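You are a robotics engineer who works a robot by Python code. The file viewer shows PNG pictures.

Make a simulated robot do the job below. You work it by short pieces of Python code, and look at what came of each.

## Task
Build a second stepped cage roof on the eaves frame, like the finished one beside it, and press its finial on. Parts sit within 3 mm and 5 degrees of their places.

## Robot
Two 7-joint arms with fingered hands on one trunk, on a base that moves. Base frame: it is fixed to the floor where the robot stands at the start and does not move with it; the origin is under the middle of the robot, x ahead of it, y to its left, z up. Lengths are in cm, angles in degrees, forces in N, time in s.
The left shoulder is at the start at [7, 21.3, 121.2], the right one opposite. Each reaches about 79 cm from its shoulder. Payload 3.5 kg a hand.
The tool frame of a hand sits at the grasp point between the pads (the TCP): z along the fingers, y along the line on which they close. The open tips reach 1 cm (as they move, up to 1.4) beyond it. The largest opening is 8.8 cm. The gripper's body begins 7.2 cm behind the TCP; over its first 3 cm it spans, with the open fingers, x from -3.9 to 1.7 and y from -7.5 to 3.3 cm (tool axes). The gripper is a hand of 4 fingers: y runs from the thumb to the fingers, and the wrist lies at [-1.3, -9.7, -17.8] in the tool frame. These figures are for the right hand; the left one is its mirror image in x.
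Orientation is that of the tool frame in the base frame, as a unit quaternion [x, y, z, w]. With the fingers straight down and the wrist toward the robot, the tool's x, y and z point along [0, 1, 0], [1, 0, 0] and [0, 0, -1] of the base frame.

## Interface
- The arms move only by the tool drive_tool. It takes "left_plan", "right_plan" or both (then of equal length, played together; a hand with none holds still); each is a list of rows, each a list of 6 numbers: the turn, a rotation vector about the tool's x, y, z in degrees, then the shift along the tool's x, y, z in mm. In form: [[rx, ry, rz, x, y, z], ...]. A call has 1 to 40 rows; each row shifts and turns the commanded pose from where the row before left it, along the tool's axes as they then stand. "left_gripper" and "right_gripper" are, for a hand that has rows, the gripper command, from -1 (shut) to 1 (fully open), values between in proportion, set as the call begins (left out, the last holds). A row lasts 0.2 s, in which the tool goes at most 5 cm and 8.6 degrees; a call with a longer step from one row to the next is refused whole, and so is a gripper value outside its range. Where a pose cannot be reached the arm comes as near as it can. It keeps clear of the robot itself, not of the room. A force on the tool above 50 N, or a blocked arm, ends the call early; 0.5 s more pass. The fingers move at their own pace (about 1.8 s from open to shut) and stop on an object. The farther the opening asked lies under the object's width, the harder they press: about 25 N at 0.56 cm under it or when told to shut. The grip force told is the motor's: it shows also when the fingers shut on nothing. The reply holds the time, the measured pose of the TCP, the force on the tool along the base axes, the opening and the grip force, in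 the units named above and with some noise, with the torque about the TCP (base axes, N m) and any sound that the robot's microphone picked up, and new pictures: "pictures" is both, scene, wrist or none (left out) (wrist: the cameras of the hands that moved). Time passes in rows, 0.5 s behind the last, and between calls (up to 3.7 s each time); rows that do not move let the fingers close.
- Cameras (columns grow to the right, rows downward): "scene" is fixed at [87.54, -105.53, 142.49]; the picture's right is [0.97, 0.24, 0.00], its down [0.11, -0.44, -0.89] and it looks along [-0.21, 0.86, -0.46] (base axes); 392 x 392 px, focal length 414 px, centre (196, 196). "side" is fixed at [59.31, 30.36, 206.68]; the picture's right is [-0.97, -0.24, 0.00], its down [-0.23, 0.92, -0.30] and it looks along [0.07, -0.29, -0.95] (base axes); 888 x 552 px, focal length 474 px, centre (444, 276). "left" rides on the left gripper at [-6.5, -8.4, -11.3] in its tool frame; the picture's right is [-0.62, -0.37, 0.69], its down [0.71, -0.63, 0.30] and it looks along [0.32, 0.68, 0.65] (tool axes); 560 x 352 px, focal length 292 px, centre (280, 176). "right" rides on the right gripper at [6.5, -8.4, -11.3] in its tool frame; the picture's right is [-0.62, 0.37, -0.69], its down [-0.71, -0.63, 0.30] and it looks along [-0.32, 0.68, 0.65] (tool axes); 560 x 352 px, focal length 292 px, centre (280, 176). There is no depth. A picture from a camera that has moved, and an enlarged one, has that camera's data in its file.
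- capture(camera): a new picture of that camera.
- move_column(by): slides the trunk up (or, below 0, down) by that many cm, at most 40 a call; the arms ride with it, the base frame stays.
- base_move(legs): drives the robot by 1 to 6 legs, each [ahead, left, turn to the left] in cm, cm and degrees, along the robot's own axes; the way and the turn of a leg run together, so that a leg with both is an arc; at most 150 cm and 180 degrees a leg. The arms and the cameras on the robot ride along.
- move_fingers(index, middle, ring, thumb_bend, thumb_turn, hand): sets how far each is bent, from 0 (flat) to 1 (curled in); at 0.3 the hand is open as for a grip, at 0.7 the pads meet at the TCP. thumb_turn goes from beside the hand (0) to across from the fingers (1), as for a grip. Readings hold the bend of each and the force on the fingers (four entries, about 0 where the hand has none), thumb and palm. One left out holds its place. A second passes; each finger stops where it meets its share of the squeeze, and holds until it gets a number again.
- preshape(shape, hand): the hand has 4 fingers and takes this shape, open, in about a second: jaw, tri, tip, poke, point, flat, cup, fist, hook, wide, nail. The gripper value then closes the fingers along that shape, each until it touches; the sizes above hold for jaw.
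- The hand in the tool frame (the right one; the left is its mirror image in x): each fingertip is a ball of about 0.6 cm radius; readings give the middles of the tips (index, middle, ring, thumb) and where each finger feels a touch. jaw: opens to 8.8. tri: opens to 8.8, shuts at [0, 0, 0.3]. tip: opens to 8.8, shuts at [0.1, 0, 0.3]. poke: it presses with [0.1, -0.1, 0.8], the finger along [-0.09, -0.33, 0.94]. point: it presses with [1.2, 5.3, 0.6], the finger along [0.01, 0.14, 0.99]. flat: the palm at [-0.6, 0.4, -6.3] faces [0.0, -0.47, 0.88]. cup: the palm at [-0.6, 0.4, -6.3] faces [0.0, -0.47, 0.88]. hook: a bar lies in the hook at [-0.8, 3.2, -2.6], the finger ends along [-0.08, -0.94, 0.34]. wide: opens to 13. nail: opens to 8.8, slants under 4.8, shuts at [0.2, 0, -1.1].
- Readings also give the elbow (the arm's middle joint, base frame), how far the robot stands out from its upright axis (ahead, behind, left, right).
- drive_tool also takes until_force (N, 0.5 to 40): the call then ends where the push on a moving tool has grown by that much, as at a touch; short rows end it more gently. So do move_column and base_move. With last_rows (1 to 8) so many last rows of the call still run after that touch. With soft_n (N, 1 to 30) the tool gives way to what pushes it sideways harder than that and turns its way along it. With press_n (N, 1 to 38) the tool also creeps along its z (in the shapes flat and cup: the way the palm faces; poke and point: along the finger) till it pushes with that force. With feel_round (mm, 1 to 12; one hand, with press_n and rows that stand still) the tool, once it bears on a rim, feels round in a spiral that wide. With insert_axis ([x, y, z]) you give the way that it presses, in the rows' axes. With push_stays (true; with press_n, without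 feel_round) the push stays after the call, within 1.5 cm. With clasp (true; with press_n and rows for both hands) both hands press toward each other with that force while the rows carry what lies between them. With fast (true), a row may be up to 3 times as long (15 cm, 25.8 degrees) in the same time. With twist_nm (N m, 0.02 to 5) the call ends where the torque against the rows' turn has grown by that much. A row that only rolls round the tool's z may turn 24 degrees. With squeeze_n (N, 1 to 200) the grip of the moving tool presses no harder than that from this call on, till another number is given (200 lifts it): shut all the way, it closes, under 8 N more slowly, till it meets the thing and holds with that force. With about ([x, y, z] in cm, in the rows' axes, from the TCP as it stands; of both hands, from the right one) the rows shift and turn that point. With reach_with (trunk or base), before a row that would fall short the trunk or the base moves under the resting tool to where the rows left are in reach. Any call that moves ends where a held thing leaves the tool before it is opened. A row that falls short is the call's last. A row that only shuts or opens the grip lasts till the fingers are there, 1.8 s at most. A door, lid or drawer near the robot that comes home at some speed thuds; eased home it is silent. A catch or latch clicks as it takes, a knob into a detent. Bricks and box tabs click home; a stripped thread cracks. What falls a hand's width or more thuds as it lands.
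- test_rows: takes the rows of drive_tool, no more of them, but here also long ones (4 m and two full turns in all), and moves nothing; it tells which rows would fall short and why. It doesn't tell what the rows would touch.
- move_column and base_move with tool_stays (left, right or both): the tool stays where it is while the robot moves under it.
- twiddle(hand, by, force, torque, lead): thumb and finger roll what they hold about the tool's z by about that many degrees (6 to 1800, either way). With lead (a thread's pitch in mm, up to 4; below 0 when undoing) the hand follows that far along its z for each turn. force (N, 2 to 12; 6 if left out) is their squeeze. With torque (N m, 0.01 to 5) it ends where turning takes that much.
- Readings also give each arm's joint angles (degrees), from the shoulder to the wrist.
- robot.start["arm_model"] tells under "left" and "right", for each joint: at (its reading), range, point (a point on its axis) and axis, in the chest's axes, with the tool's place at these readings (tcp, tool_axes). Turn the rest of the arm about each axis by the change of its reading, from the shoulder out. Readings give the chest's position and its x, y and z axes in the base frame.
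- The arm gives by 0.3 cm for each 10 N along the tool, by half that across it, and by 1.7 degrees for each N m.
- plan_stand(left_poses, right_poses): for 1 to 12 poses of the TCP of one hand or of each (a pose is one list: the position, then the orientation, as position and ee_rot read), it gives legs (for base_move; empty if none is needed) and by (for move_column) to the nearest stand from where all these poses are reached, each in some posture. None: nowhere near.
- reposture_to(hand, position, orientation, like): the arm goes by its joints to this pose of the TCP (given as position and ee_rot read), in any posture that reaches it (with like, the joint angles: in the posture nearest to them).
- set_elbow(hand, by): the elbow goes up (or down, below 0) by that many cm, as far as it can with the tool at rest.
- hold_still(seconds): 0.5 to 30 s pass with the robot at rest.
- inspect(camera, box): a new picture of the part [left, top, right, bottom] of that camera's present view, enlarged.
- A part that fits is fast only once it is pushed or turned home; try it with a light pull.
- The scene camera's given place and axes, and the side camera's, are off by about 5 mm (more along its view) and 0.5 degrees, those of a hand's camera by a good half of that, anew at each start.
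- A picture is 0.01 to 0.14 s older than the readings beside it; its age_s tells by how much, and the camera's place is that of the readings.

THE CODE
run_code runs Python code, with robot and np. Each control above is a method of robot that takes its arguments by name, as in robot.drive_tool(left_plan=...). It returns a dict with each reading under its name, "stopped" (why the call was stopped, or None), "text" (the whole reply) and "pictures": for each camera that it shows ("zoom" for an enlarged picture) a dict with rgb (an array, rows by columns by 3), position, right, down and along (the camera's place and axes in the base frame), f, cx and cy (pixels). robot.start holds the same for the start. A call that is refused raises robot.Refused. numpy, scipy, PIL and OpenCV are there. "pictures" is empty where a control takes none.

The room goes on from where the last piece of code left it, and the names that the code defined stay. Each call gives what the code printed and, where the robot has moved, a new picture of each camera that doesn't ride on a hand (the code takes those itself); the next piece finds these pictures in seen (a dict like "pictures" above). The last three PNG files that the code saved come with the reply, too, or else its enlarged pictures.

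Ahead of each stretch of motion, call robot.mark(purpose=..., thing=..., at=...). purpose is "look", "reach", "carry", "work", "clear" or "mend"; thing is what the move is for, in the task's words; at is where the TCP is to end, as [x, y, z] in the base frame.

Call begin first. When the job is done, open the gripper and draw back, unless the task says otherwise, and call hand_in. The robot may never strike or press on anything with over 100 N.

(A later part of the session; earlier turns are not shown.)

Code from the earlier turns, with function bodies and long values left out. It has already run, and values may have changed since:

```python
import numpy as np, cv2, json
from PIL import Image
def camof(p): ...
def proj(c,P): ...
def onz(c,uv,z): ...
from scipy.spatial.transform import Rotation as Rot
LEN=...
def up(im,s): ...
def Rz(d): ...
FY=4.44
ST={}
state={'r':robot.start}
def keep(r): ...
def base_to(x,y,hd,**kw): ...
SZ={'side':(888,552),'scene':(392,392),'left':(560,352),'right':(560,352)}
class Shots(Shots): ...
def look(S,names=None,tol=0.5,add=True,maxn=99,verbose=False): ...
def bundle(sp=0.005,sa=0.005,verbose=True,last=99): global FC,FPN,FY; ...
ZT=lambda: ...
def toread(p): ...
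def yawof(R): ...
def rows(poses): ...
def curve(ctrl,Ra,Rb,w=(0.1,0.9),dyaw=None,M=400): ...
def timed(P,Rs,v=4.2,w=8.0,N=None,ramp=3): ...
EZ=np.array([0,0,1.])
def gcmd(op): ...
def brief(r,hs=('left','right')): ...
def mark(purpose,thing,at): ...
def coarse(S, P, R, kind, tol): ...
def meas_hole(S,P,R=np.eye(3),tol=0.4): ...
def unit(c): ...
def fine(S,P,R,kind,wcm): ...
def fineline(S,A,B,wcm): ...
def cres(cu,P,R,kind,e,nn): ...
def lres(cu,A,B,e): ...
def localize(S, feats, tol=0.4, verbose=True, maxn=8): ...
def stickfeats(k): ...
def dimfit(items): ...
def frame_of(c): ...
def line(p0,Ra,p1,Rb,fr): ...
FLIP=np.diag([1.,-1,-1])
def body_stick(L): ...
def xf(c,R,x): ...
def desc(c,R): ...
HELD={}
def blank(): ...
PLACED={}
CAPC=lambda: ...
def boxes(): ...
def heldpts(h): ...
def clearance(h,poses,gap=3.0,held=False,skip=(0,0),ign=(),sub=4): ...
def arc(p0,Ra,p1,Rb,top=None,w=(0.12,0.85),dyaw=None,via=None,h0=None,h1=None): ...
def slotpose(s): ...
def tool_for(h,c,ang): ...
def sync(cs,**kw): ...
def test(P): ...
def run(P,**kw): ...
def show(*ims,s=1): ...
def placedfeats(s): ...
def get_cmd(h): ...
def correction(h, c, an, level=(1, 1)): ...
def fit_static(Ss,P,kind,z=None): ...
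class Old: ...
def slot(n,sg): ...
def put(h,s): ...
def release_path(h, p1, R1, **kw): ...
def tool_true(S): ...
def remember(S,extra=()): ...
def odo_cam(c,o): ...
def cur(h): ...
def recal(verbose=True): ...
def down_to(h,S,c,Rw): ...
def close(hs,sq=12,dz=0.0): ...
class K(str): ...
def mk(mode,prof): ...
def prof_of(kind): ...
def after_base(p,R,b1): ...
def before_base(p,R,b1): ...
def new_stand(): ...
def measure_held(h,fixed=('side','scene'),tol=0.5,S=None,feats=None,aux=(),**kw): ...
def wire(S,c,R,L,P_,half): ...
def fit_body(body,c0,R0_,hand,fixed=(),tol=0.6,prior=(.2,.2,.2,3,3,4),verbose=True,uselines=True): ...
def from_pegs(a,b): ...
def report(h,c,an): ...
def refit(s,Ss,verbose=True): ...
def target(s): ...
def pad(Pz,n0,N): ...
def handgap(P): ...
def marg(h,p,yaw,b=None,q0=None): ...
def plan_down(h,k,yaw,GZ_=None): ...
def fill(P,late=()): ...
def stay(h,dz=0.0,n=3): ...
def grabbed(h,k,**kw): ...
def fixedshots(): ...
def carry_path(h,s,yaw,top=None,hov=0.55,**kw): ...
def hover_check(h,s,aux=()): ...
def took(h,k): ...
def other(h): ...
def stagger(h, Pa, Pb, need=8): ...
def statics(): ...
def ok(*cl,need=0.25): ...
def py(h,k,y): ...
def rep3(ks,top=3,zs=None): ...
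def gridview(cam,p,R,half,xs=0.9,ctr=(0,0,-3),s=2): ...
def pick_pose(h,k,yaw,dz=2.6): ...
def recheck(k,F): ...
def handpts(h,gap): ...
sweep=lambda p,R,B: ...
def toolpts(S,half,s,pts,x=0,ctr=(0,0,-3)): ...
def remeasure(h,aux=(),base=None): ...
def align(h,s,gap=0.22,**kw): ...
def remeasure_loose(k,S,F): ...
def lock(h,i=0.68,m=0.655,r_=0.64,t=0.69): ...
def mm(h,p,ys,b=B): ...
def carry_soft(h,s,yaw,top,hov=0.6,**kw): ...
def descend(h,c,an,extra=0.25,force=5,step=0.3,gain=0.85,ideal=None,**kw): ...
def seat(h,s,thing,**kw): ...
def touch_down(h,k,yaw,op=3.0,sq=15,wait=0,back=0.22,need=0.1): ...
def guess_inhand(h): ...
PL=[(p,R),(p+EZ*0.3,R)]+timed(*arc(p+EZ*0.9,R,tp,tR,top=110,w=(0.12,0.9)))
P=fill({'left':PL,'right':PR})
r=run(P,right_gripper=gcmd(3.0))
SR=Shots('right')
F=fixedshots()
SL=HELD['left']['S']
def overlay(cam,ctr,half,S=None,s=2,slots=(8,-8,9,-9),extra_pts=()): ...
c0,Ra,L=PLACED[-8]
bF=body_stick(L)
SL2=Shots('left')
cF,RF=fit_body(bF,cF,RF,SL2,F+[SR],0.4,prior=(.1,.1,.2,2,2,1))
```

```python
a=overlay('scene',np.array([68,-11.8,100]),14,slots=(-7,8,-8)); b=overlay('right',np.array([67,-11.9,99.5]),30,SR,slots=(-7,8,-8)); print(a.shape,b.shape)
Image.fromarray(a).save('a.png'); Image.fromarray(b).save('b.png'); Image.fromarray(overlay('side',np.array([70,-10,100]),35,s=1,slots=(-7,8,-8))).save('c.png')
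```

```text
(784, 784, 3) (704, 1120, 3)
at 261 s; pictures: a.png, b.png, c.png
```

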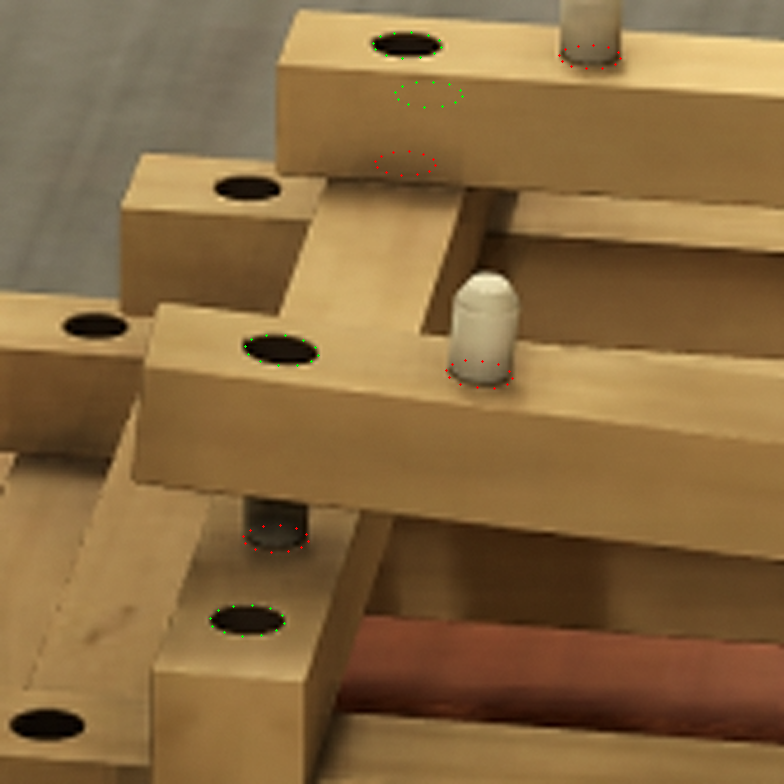

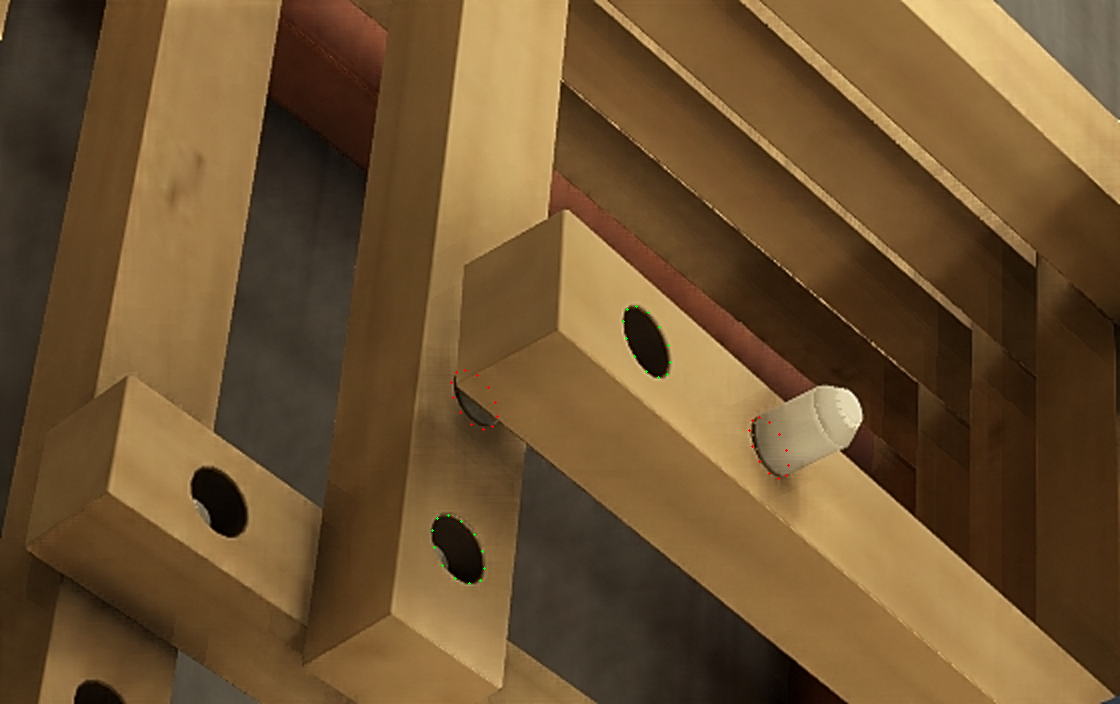

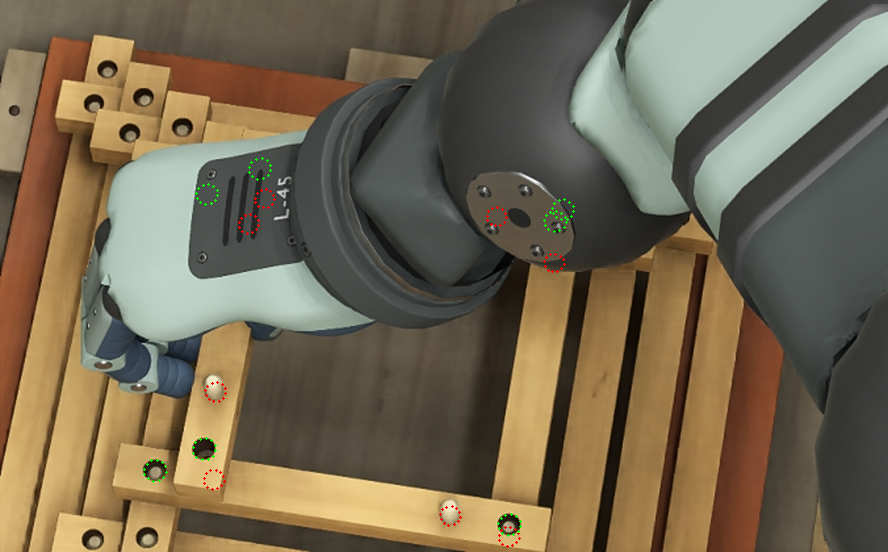

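```python
pegF=cF+RF@np.array([-3.6,0,0.7]); ZN=PLACED[8][0][2]; print(pegF,ZN)
cR=pegF+Rz(FY+90)[:,0]*4.5; cR[2]=ZN+1.2+2.1
p,R,p1,R1=correction('left',cR,FY+90,level=(1,1))
PL=timed(*curve([p,p*0.7+p1*0.3+EZ*0.9,p1+EZ*0.6,p1],R,R1),v=2.5)
sv=PLACED.pop(-8); cl=clearance('left',PL,1.4,held=True); PLACED[-8]=sv
print(p1,yawof(R1),handgap({'left':PL,'right':[cur('right')]*len(PL)}))
if ok(cl) and test({'left':PL+[(p1-EZ*1.1,R1),(p1-EZ*2.3+np.array([0,.4,0]),R1)]}):
    mark('mend','eighth-course stick (right side)',p1); r=run({'left':PL}); print(r['left_fingertips'])
    SR=Shots('right'); localize(SR,statics(),0.5,verbose=False); remeasure('left',aux=[SR])
    cs,Rs=HELD['left']['world']; hb=min([cs+Rs@np.array([t*4.5,0,-1.2]) for t in(1,-1)],key=lambda q:q[1]); print('hole - peg',(hb-pegF).round(2))
    Image.fromarray(np.hstack([overlay('scene',np.array([69,-9,101]),22,slots=(-7,8,-8))[:704],overlay('left',np.array([69,-11,101]),70,HELD['left']['S'],slots=(-7,8,-8))])).save('a.png')
```

```text
[ 68.93478517 -12.11935311 101.10484307] 99.64279236748509
[ 68.61177979  -7.55956158 103.21436098] 9.29178338286212 8.5
[('s8peg', (0.86, 1)), ('s8', (1.76, 1)), ('s7peg', (2.21, 1)), ('s-7peg', (2.59, 6))]
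8 rows: ['every row is in reach']
t 263.0 stopped: None
left [ 68.49  -7.75 103.29] yaw 9.61 tilt [1.5  0.54] F [0.5, 0.5, -0.8] T [-0.02, 0.0, 0.0] gap 0.34 6.0 ff [3.6, 1.7, 0.3, 0.1, 5.8, 0.1] q [146, -13, 56, 123, 52, 2, 44]
["left joints allow a turn about the tool's z of: [190.0, 0.0]"]
[[-0.47, 0.85, 0.34], [1.09, 1.23, 0.39], [2.4, 1.29, 0.09], [0.06, -0.93, 0.27]]
  fit leh- lep- sih+ sip+ sch- scp+ scp- rih- rip- | lines 14 static 1 med 0.53 sd [0.003 0.006 0.007 0.115 0.261 0.043] dp [-0.13 -0.02  0.07 -0.02  0.14 -0.1 ]
  left R c [ 68.528  -7.727 102.958] yaw 94.96 pitch -0.60 roll -0.04 | in hand [-0.07 -0.06  0.29] [ 1.5 -1.   4.7]
hole - peg [-0.02 -0.1   0.7 ]
at 263 s; pictures: scene, side, a.png
```

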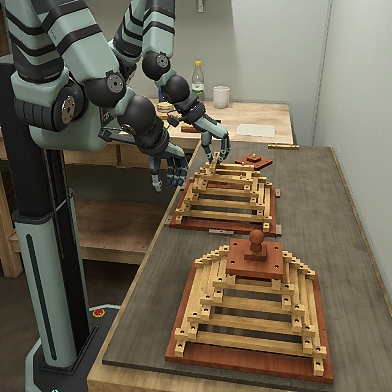

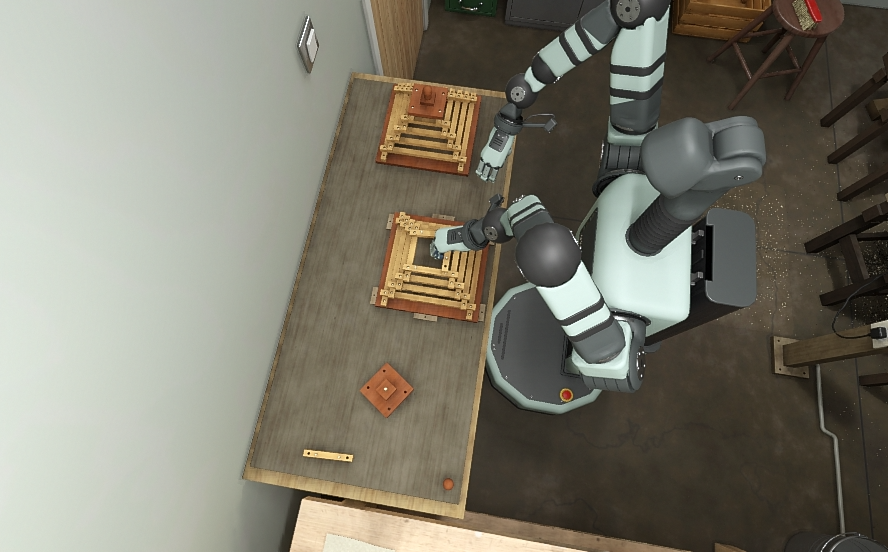

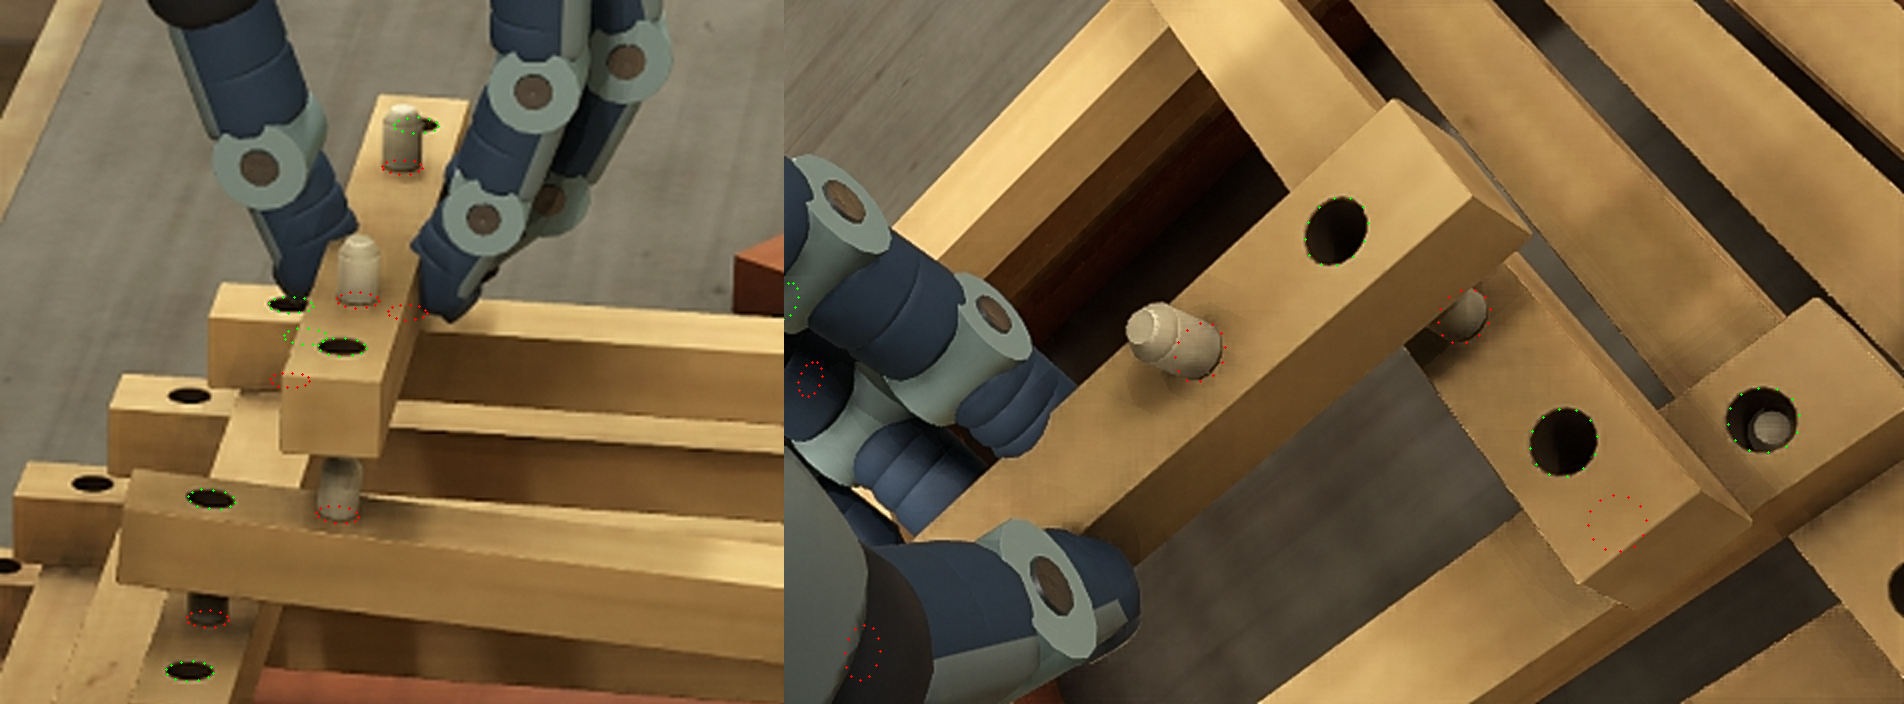

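```python
u=Rz(FY+90)[:,0]; c1=pegF+u*4.5; c1[2]=ZN+1.2+1.15
p,R,p1,R1=correction('left',c1,FY+90,level=(1,1)); d=Rz(96)[:,0]*0.46
PL=line(p,R,p1,R1,[(.9,.1),(1,.4),(1,.7),(1,1)])+[(p1+d*f,R1) for f in(0.1,.35,.6,.85,1)]
if test({'left':PL}):
    mark('mend','eighth-course stick (right side)',p1+d); r=run({'left':PL},until_force=2.5); print(r['left_fingertips'])
    SR=Shots('right'); localize(SR,statics(),0.5,verbose=False); remeasure('left',aux=[SR])
    Image.fromarray(np.hstack([overlay('scene',np.array([69,-9,101]),22,slots=(-7,8,-8))[:704],overlay('left',np.array([69,-11,101]),70,HELD['left']['S'],slots=(-7,8,-8))])).save('a.png')
```

```text
9 rows: ['every row is in reach']
t 264.9 stopped: None
left [ 68.6   -7.22 102.08] yaw 9.02 tilt [1.57 1.67] F [0.0, -0.3, -0.6] T [-0.01, 0.0, 0.01] gap 0.34 6.1 ff [3.8, 1.7, 0.4, 0.0, 5.8, 0.0] q [145, -14, 55, 123, 52, 3, 43]
["left joints allow a turn about the tool's z of: [190.0, 0.0]"]
[[-0.47, 0.85, 0.34], [1.09, 1.23, 0.39], [2.4, 1.29, 0.09], [0.06, -0.93, 0.27]]
  fit leh- lep- sih+ sip+ sch+ sch- scp+ scp- rih- rip- | lines 14 static 1 med 0.55 sd [0.003 0.005 0.004 0.066 0.269 0.044] dp [-0.01 -0.03  0.07 -0.02  0.15  0.  ]
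  left R c [ 68.608  -7.114 101.926] yaw 93.93 pitch 0.28 roll 0.26 | in hand [-0.06 -0.06  0.29] [ 1.8 -1.1  5.2]
at 265 s; pictures: scene, side, a.png
```

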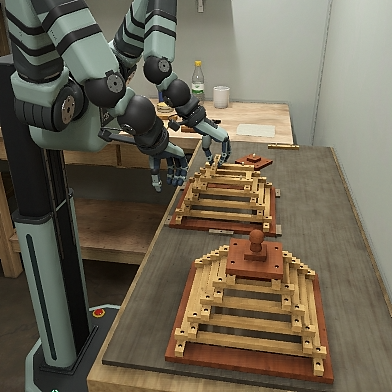

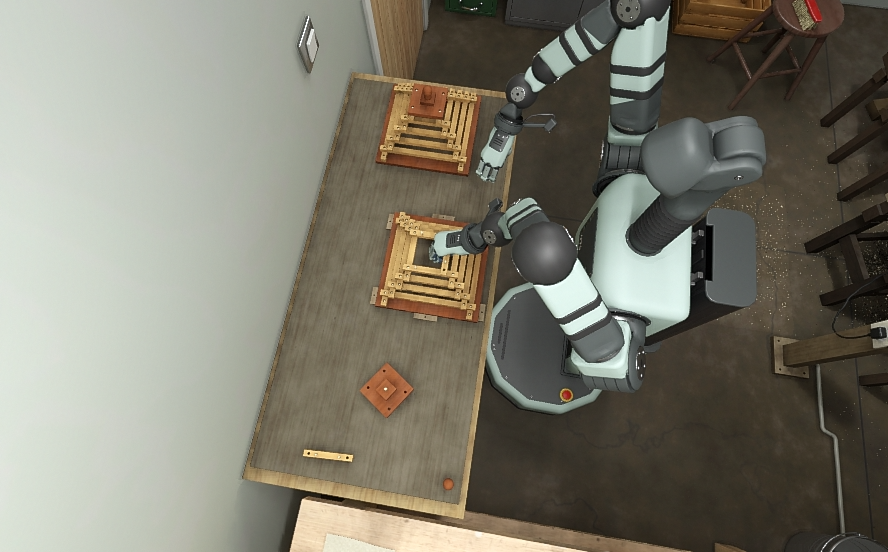

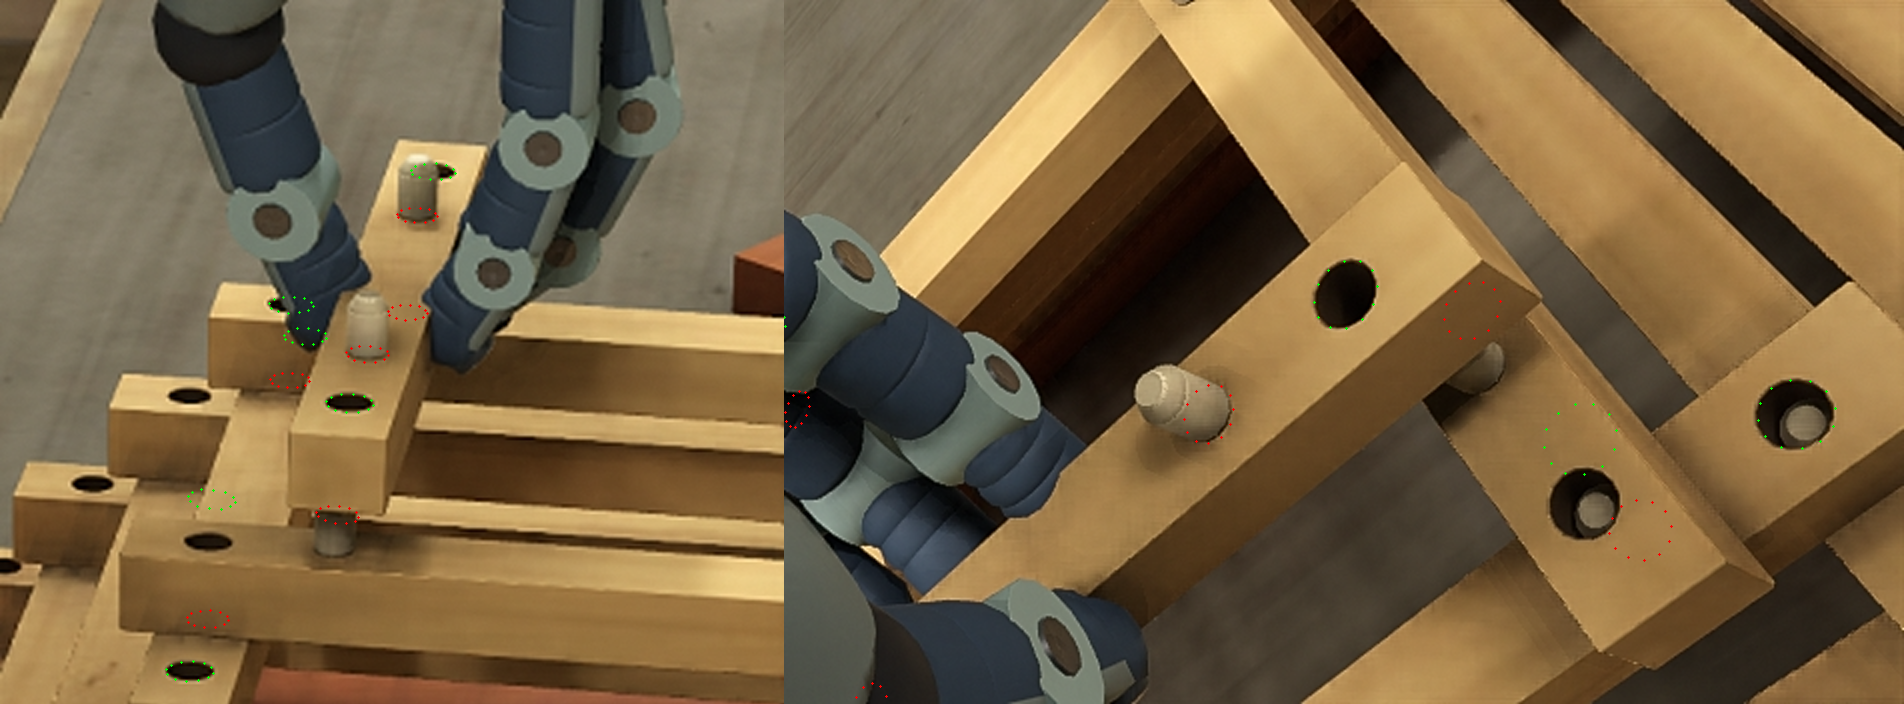

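```python
ci,ai=slotpose(-8); PLACED[-8]=(np.array([ci[0]+0.02,ci[1]+0.15,ZN]),Rz(FY+0.15),10.8)
F=HELD['left']['F']+[HELD['left']['S']]
bF=body_stick(10.8); SL2=Shots('left'); SL2.static=[]; SL2.dp=HELD['left']['S'].dp.copy()
cF,RF=fit_body(bF,PLACED[-8][0],PLACED[-8][1],SL2,HELD['left']['F'],0.3,prior=(.1,.1,.2,2,2,1)); print(desc(cF,RF))
refit(-8,F); refit(8,F); c,an=target(-9); print(c-slotpose(-9)[0],an); e=report('left',c,an); blank()
```

```text
fit leh+ leh- lep+ sih+ sip+ sch+ sch- scp+ scp- rih- rip- | lines 16 static 0 med 0.61 sd [0.004 0.009 0.006 0.351 0.062 0.099] dp [ 0.01 -0.02  0.07  0.06  0.05  0.01]
c [ 72.35  -11.385  99.639] yaw 4.96 pitch 0.00 roll -0.30
  s-8 sih+ sip+ sch+ sch- scp+ scp- rih- rip- leh+ leh- lep+ moved [ 0.03  0.03 -0.   -0.    0.    0.08] | off ideal [ 0.05  0.18 -0.04] 0.23 res 2.7
  s8 sih+ sih- sch+ scp+ rih+ rih- leh- moved [ 0.   -0.   -0.   -0.   -0.04 -0.01] | off ideal [ 0.02  0.18 -0.04] 0.14 res 1.3
[ 0.03215735  0.16776856 -0.03642437] 94.9010253678762
  ends (along,across,up): [[0.07, -0.32, 1.11], [0.07, -0.16, 1.07]]
at 265 s; pictures: v.png
```

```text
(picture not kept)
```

```python
e=seat('left',-9,'ninth-course stick (near side)',force=4,gain=0.9)
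print(state['r']['left_fingertips'])
show(robot.capture(camera='left')['pictures']['left']['rgb'])
```

```text
t 266.4 stopped: None
left [ 68.29  -7.33 101.05] yaw 10.08 tilt [1.6 1.2] F [-0.6, -0.1, 3.8] T [0.03, -0.01, 0.02] gap 0.34 6.2 ff [4.2, 1.9, 0.4, 0.0, 6.2, 0.0] q [140, -14, 57, 122, 57, 6, 45]
["left joints allow a turn about the tool's z of: [190.0, 0.0]"]
  fit leh- lep- sih+ sip+ sch+ sch- scp+ scp- | lines 12 static 1 med 0.79 sd [0.004 0.005 0.005 0.084 0.373 0.053] dp [ 0.03  0.04  0.11  0.01  0.13 -0.03]
  left R c [ 68.388  -7.328 100.84 ] yaw 94.94 pitch 0.07 roll 0.58 | in hand [-0.06 -0.09  0.21] [ 2.3 -0.8  5.2]
  ends (along,across,up): [[-0.12, 0.0, 0.01], [-0.12, -0.0, -0.0]]
  off ideal [ 0.04  0.04 -0.03]
[[-0.47, 0.85, 0.34], [1.09, 1.23, 0.39], [2.4, 1.29, 0.09], [0.06, -0.93, 0.27]]
at 266 s; pictures: scene, side, v.png
```

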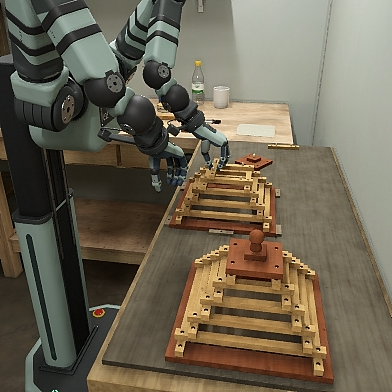

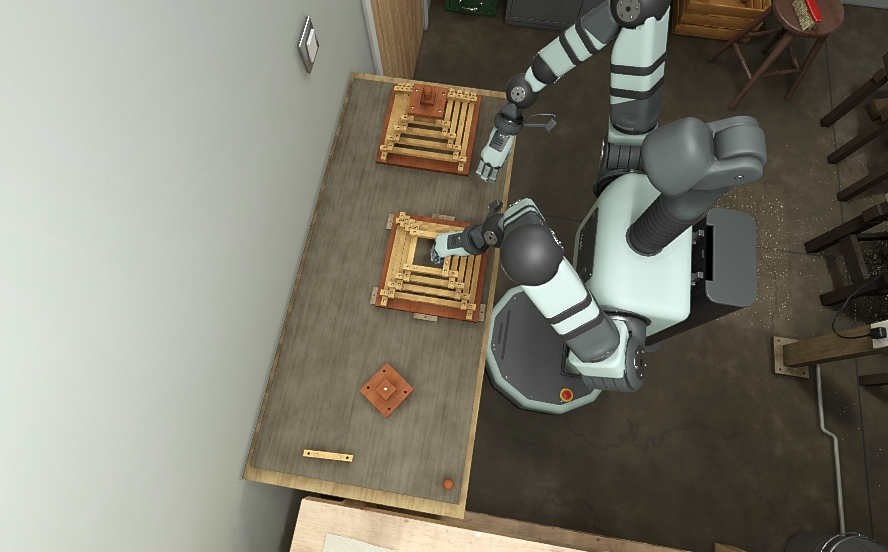

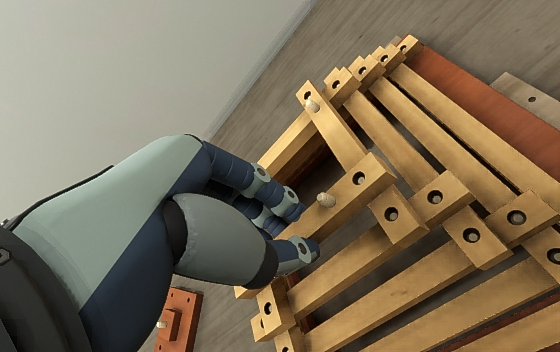

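```python
put('left',-9)
def let_go(h,op,thing):
    p,R=get_cmd(h); mark('clear',thing,p)
    r=keep(robot.drive_tool(**{h+'_plan':[[0]*6],h+'_gripper':gcmd(op)})); brief(r,[h]); print(r[h+'_fingertips'],r.get(h+'_touch')); return r
r=let_go('left',3.0,'ninth-course stick (near side)')
F=fixedshots(); recheck('Q',F)
tp,tR=pick_pose('left','Q',90,2.2); p,R=get_cmd('left'); p[2]=max(p[2],cur('left')[0][2])
PL=timed(*arc(p,R,tp,tR,top=107.5,w=(0.1,0.92)),w=8.3); PL=[get_cmd('left')]+PL[1:]
good=ok(clearance('left',PL,3.0)) and test({'left':PL}); print(good); blank()
```

```text
t 267.1 stopped: None
left [ 68.5   -7.39 100.81] yaw 10.09 tilt [1.53 1.11] F [0.5, 0.3, 0.4] T [0.0, -0.01, -0.02] gap 0.55 0.1 ff [0.5, 0.3, 0.1, 0.0, 0.5, 0.0] q [140, -14, 57, 122, 57, 6, 45]
["left joints allow a turn about the tool's z of: [190.0, 0.0]"]
[[-0.58, 0.97, 0.37], [0.96, 1.29, 0.4], [2.35, 1.54, 0.07], [0.26, -1.09, 0.23]] [[-0.52, 0.58, 0.25], None, None, [0.16, -0.74, 0.3]]
Q moved [[0.0, -0.0], [0.0, 0.0]]
[('s-9', (0.48, 2)), ('s-9peg', (0.67, 3)), ('s8', (1.18, 1)), ('s-7', (1.28, 1))]
20 rows: ['every row is in reach']
True
at 268 s; pictures: scene, side, v.png
```

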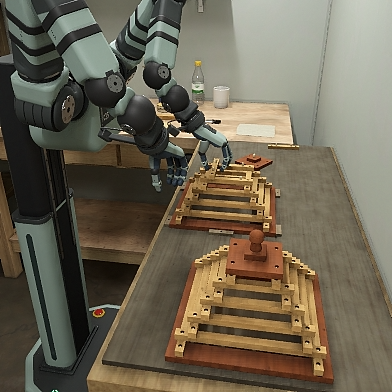

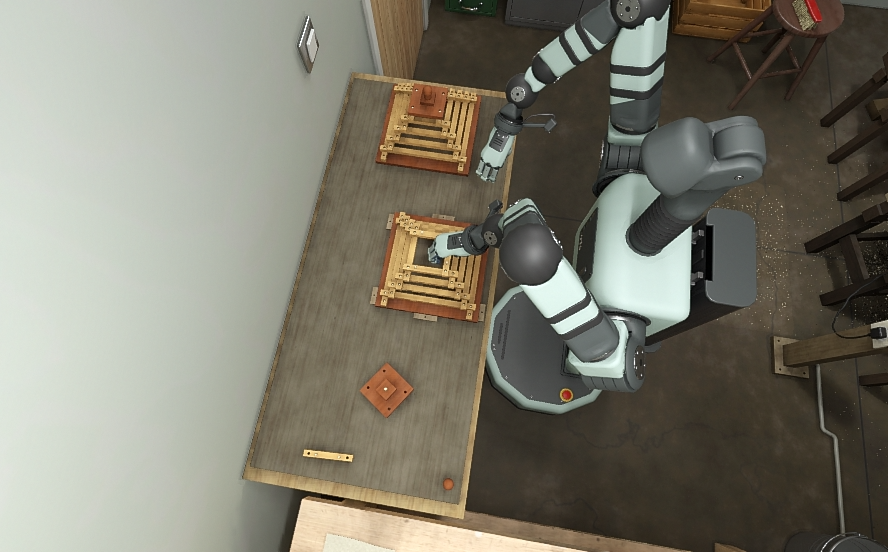

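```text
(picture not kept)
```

```python
def tipsnow(h):
    t=np.array(robot.test_rows(**{h+'_plan':[[0]*6]})[h+' fingertips at the last pose, as now bent (base frame)']); return np.linalg.norm(t[:3]-t[3],axis=1).round(2)
g=tipsnow('left'); print(g)
rc=robot.capture(camera='left'); print([k for k in rc if k!='pictures'][:40])
if g[0]>3.8:
    if 'left_fingertips' in rc: keep({**state['r'],**{k:v for k,v in rc.items() if k.startswith('left_')}})
    p,R=get_cmd('left'); print(p,cur('left')[0])
show(rc['pictures']['left']['rgb'])
```

```text
[3.9  4.22 4.94]
['stopped', 'text', 'taken']
[ 68.7370532   -7.3364087  100.88174906] [ 68.49921602  -7.3893811  100.81326759]
at 268 s; pictures: scene, side, v.png
```

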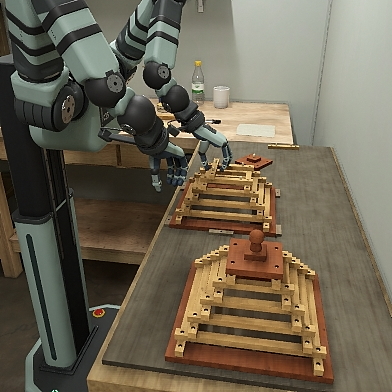

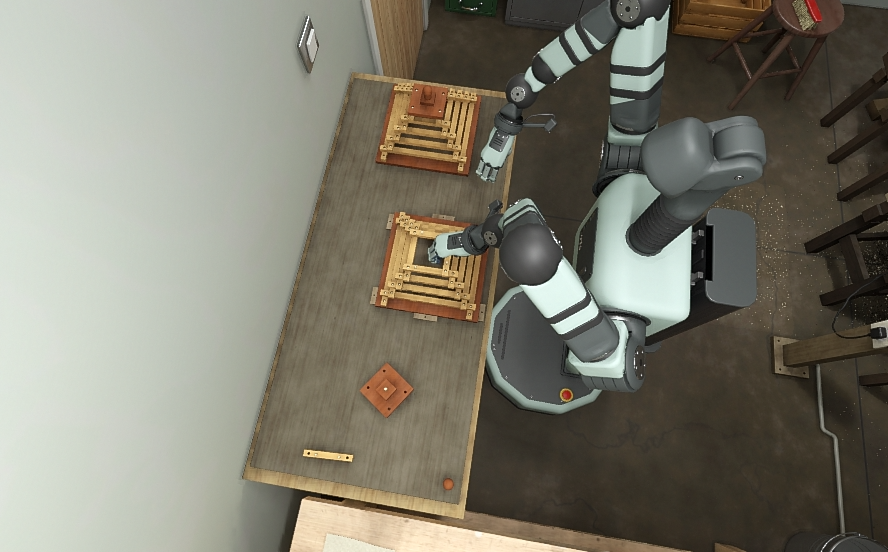

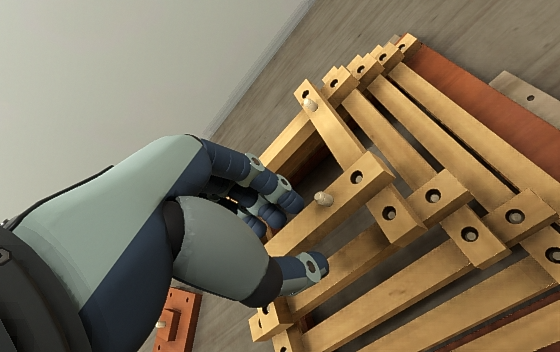

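```python
p,R=cur('left'); tp,tR=pick_pose('left','Q',90,2.2)
PL=timed(*arc(p,R,tp,tR,top=107.5,w=(0.1,0.92)),w=8.3)
if ok(clearance('left',PL,3.0)) and test({'left':PL}):
    mark('reach','ninth-course stick',pick_pose('left','Q',90,0.1)[0]); r=run({'left':PL})
    S=Shots('left'); localize(S,statics(),0.5,verbose=True); F=fixedshots(); SR=Shots('right'); localize(SR,statics(),0.5,verbose=False)
    old=ST['Q']['c'].copy(); remeasure_loose('Q',S,F); print(ST['Q']['c']-old)
    print(tool_true(S)[0].round(2),pick_pose('left','Q',90,0)[0].round(2),yawof(tool_true(S)[1]),yawof(pick_pose('left','Q',90,0)[1]))
    for s in(8,-8,-9): refit(s,F+[SR])
    Image.fromarray(np.hstack([overlay('scene',np.array([72,-7,100]),33,slots=(8,-8,-9))[:704],up(robot.capture(camera='left')['pictures']['left']['rgb'],2)])).save('a.png')
```

```text
[('s-9', (0.69, 2)), ('s-9peg', (0.79, 3)), ('s8', (1.16, 1)), ('s-7', (1.23, 1))]
20 rows: ['every row is in reach']
t 273.0 stopped: None
left [84.07 43.7  92.59] yaw 98.08 tilt [ 0.47 -0.08] F [-0.6, 0.7, -0.2] T [0.02, 0.0, -0.01] gap 3.0 0.0 ff [0.0, 0.0, 0.0, 0.0, 0.1, 0.0] q [92, 13, 1, 28, 55, -41, 36]
["left joints allow a turn about the tool's z of: [130.0, 0.0]"]
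left dp [ 0.127 -0.217  0.036  0.052  0.063 -0.127] {'Qh0': 0.3, 'Qp0': 1.2}
  fit leh- lep- sih+ sip+ sch+ sch- scp+ | lines 12 static 2 med 0.83 sd [0.004 0.005 0.007 0.376 0.119 0.069] dp [ 0.13 -0.22 -0.04  0.02 -0.04 -0.28]
Q c [84.221 43.66  90.071] yaw -171.97 pitch -0.04 roll -0.19
[ 0.00225825 -0.00129187  0.        ]
[84.18 43.68 92.56] [84.22 43.66 90.07] 98.23263979157754 98.02817135025577
  s8 sih+ sih- sip+ sch+ sch- scp+ rih+ rih- moved [ 0.   -0.09 -0.01 -0.    0.04  0.34] | off ideal [ 0.02  0.09 -0.04] 0.48 res 2.2
  s-8 sih+ sih- sip+ sch+ sch- scp+ rih- moved [ 0.02 -0.08 -0.01  0.   -0.01  0.26] | off ideal [ 0.07  0.1  -0.05] 0.48 res 1.9
  s-9 sih+ sih- sip+ sip- sch+ sch- scp+ scp- rih+ rih- rip+ rip- moved [-0.   -0.   -0.01  0.   -0.02  0.08] | off ideal [ 0.04  0.04 -0.04] 0.3 res 0.6
at 273 s; pictures: scene, side, a.png
```

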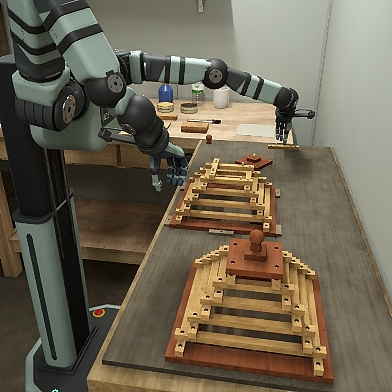

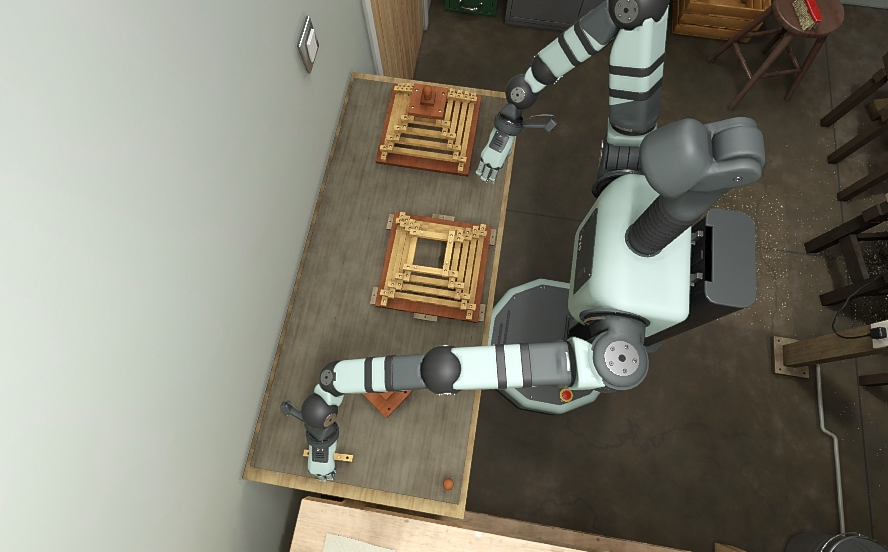

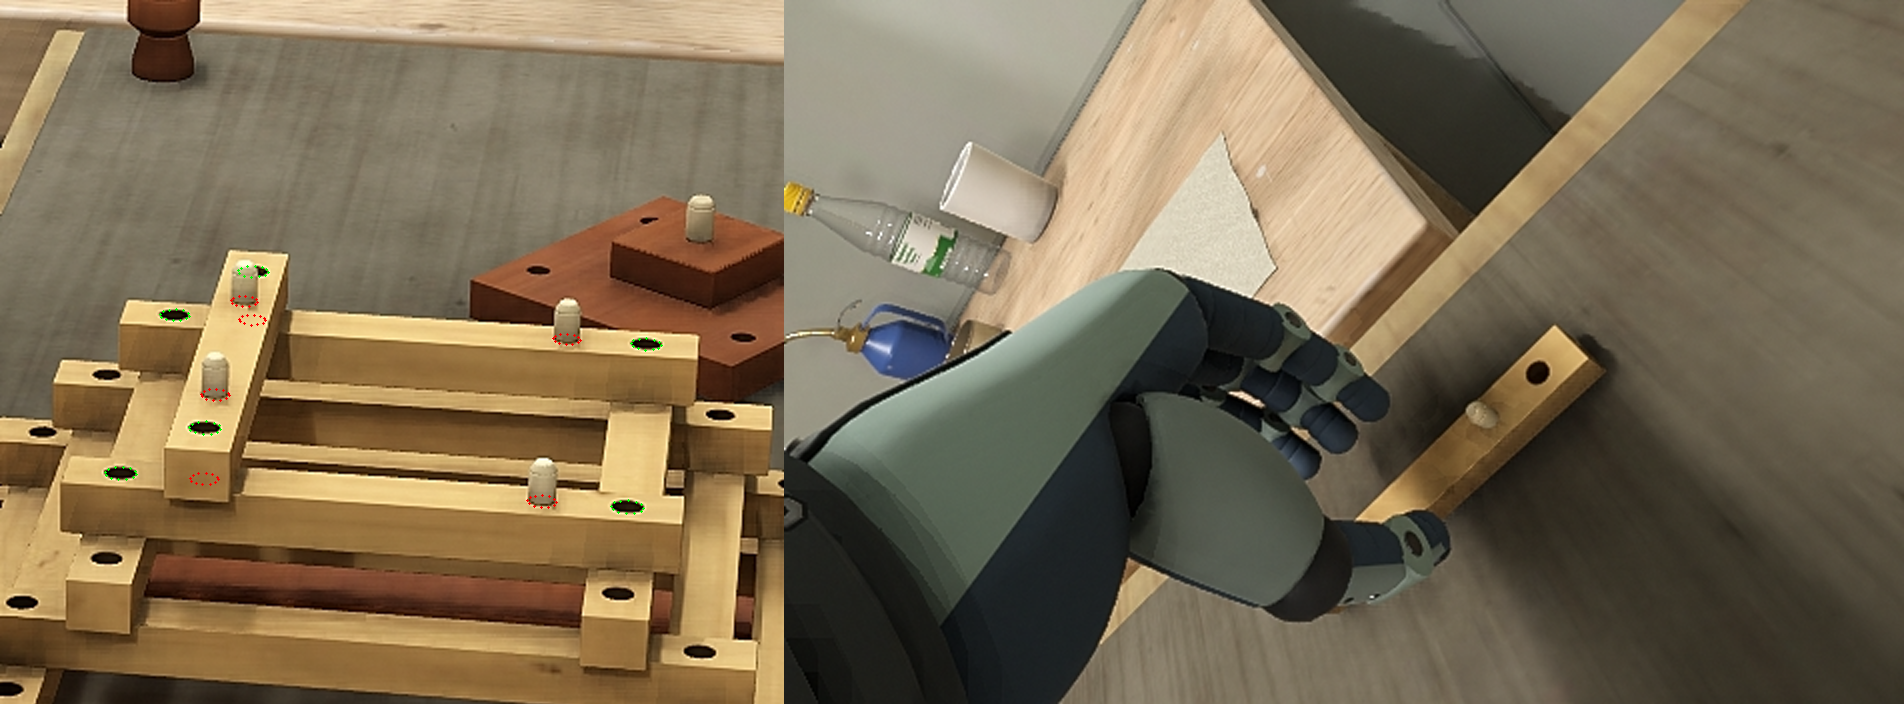

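```python
r=touch_down('left','Q',90,back=0.25)
if r is not None and 90.1<cur('left')[0][2]<90.6:
    lock('left',t=0.70); c,R=grabbed('left','Q')
show(robot.capture(camera='left')['pictures']['left']['rgb'],s=2)
```

```text
[('Qpeg', (1.18, 3))]
8 rows: ['every row is in reach']
t 275.1 stopped: stopped in row 8 (left hand): the force on the tool changed by as much as was asked; the commanded pose now lies on the row's line, as far along as the tool got
left [84.21 43.76 90.21] yaw 98.08 tilt [-0.25  0.21] F [0.8, -0.4, 1.3] T [-0.04, 0.0, 0.02] gap 3.04 0.0 ff [0.3, 0.1, 0.1, 0.0, 0.1, 0.0] q [87, 12, -4, 23, 51, -46, 40]
["left joints allow a turn about the tool's z of: [0.0, 0.0]", "stopped in row 8 (left hand): the force on the tool changed by as much as was asked; the commanded pose now lies on the row's line, as far along as the tool got"]
t 276.3 stopped: None
left [84.13 43.61 90.28] yaw 97.96 tilt [-0.14  0.33] F [0.3, -0.1, 2.8] T [0.04, -0.05, -0.03] gap 0.81 9.1 ff [6.4, 4.4, 0.1, 0.0, 8.4, 0.1] q [87, 12, -3, 24, 51, -46, 40]
[0.6, 0.64, 0.64, 0.71, 1.0]
  left tips [[-0.37, 1.45, 0.5], [1.01, 1.18, 0.43], [2.25, 1.32, -0.06], [-0.07, -0.97, 0.38]] touch [[-0.64, 1.25, 0.73], [0.92, 0.74, 0.44], None, [0.07, -0.55, 0.47]]
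  fit leh+ leh- lep- sih+ sih- sip+ sch+ sch- | lines 16 static 0 med 0.55 sd [0.004 0.003 0.006 0.419 0.174 0.038] dp [ 0.12 -0.02 -0.06  0.01  0.11 -0.07]
  left Q c [84.256 43.798 90.071] yaw -162.51 pitch 0.03 roll -0.45 | in hand [-0.05  0.21  0.39] [-0.3 -0.  -9.5]
at 276 s; pictures: scene, side, v.png
```

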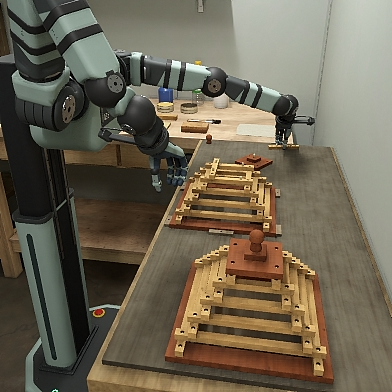

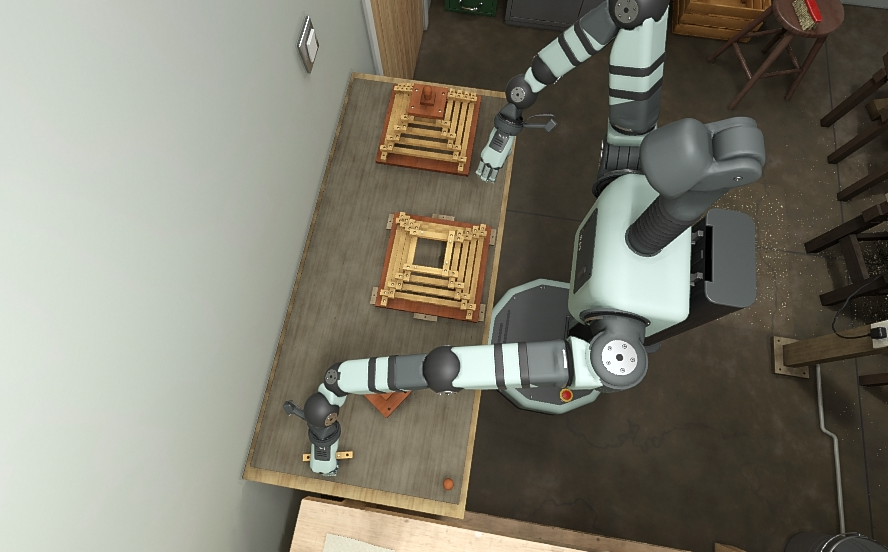

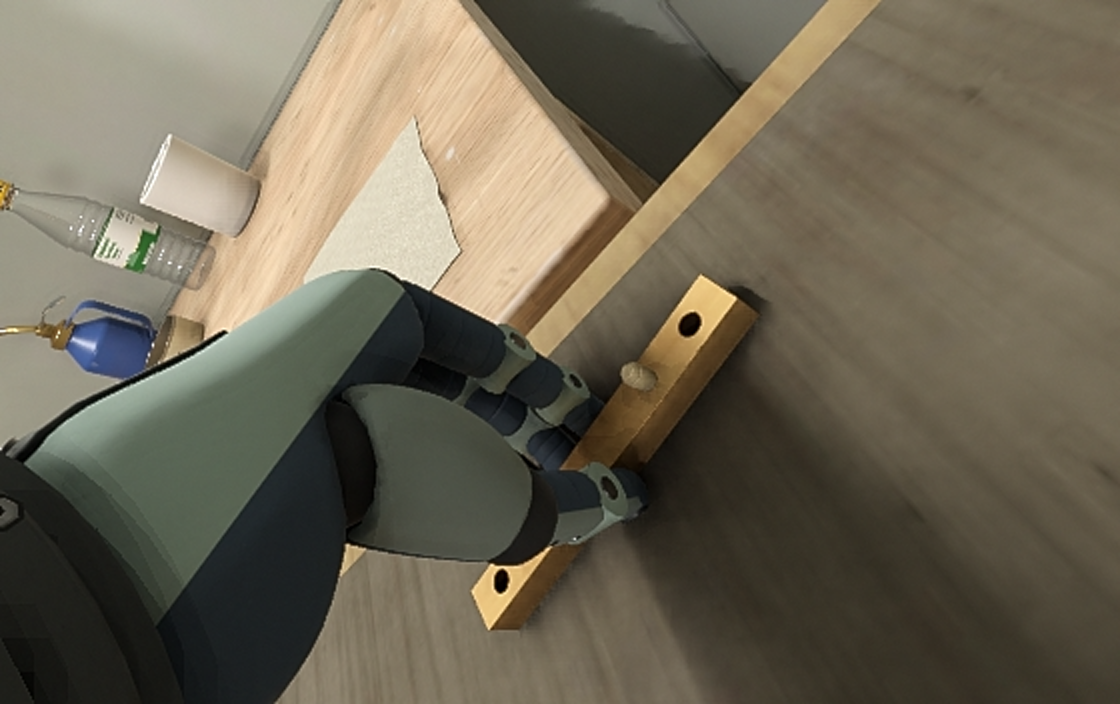

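```python
HELD['left']['R']=Rz(-7)@FLIP
c,an=target(9); HELD['left']['yaw']=0; tp,tR=tool_for('left',c+EZ*(0.92+0.7),an); p,R=get_cmd('left')
PL=[(p,R),(p+EZ*0.2,R),(p+EZ*0.5,R)]+timed(*arc(p+EZ*1.1,R,tp,tR,top=110,w=(0.1,0.9)))
if ok(clearance('left',PL,1.4,held=True,skip=(1.5,0))) and handgap({'left':PL,'right':[cur('right')]*len(PL)})>6 and test({'left':PL}):
    mark('carry','ninth-course stick (far side)',tp); r=run({'left':PL}); print(r['left_fingertips'],r['left_touch'])
    SR=Shots('right'); localize(SR,statics(),0.5,verbose=False)
    remeasure('left',aux=[SR]); F=HELD['left']['F']+[HELD['left']['S']]
    for s in(8,-8): refit(s,F)
    c,an=target(9); e=report('left',c,an)
    Image.fromarray(np.hstack([overlay('scene',np.array([72,-7,100.5]),30,slots=(8,-8,-9))[:704],overlay('left',np.array([75,-11,101]),70,HELD['left']['S'],slots=(8,-8,-9))])).save('a.png')
```

```text
[('s8peg', (0.7, 24)), ('s-8peg', (0.7, 24)), ('mat', (1.3, 4)), ('s8', (1.62, 24))]
24 rows: ['every row is in reach']
t 282.3 stopped: None
left [ 75.32  -6.75 102.73] yaw -1.82 tilt [-0.24  0.08] F [-0.1, -0.5, 0.4] T [0.0, -0.01, 0.0] gap 0.77 7.9 ff [4.9, 3.0, 0.1, 0.1, 7.8, 0.1] q [138, -4, 48, 112, 43, 5, 15]
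["left joints allow a turn about the tool's z of: [210.0, -30.0]"]
[[-0.4, 1.06, 0.43], [0.93, 1.17, 0.37], [2.25, 1.32, -0.06], [0.24, -0.99, 0.36]] [[-0.35, 0.8, 0.44], [0.91, 0.85, 0.27], None, [0.2, -0.68, 0.2]]
  fit leh- lep- sih+ sip+ sch- scp- | lines 9 static 0 med 0.63 sd [0.006 0.015 0.022 0.387 0.346 0.068] dp [-0.1  -0.05  0.    0.05 -0.02 -0.04]
  left Q c [ 75.477  -6.564 102.347] yaw 87.49 pitch -2.54 roll 0.64 | in hand [0.13 0.06 0.47] [ 0.5 -2.7  0.6]
  s8 sih+ sih- sch+ sch- rih- lep+ moved [ 0.   -0.    0.    0.   -0.03  0.01] | off ideal [ 0.02  0.09 -0.04] 0.5 res 2.9
  s-8 sch+ sch- scp+ rih- leh- moved [ 0.   -0.    0.   -0.    0.    0.03] | off ideal [ 0.07  0.1  -0.04] 0.51 res 2.4
  ends (along,across,up): [[0.05, -0.51, 1.32], [0.14, 0.67, 1.71]]
at 282 s; pictures: scene, side, a.png
```

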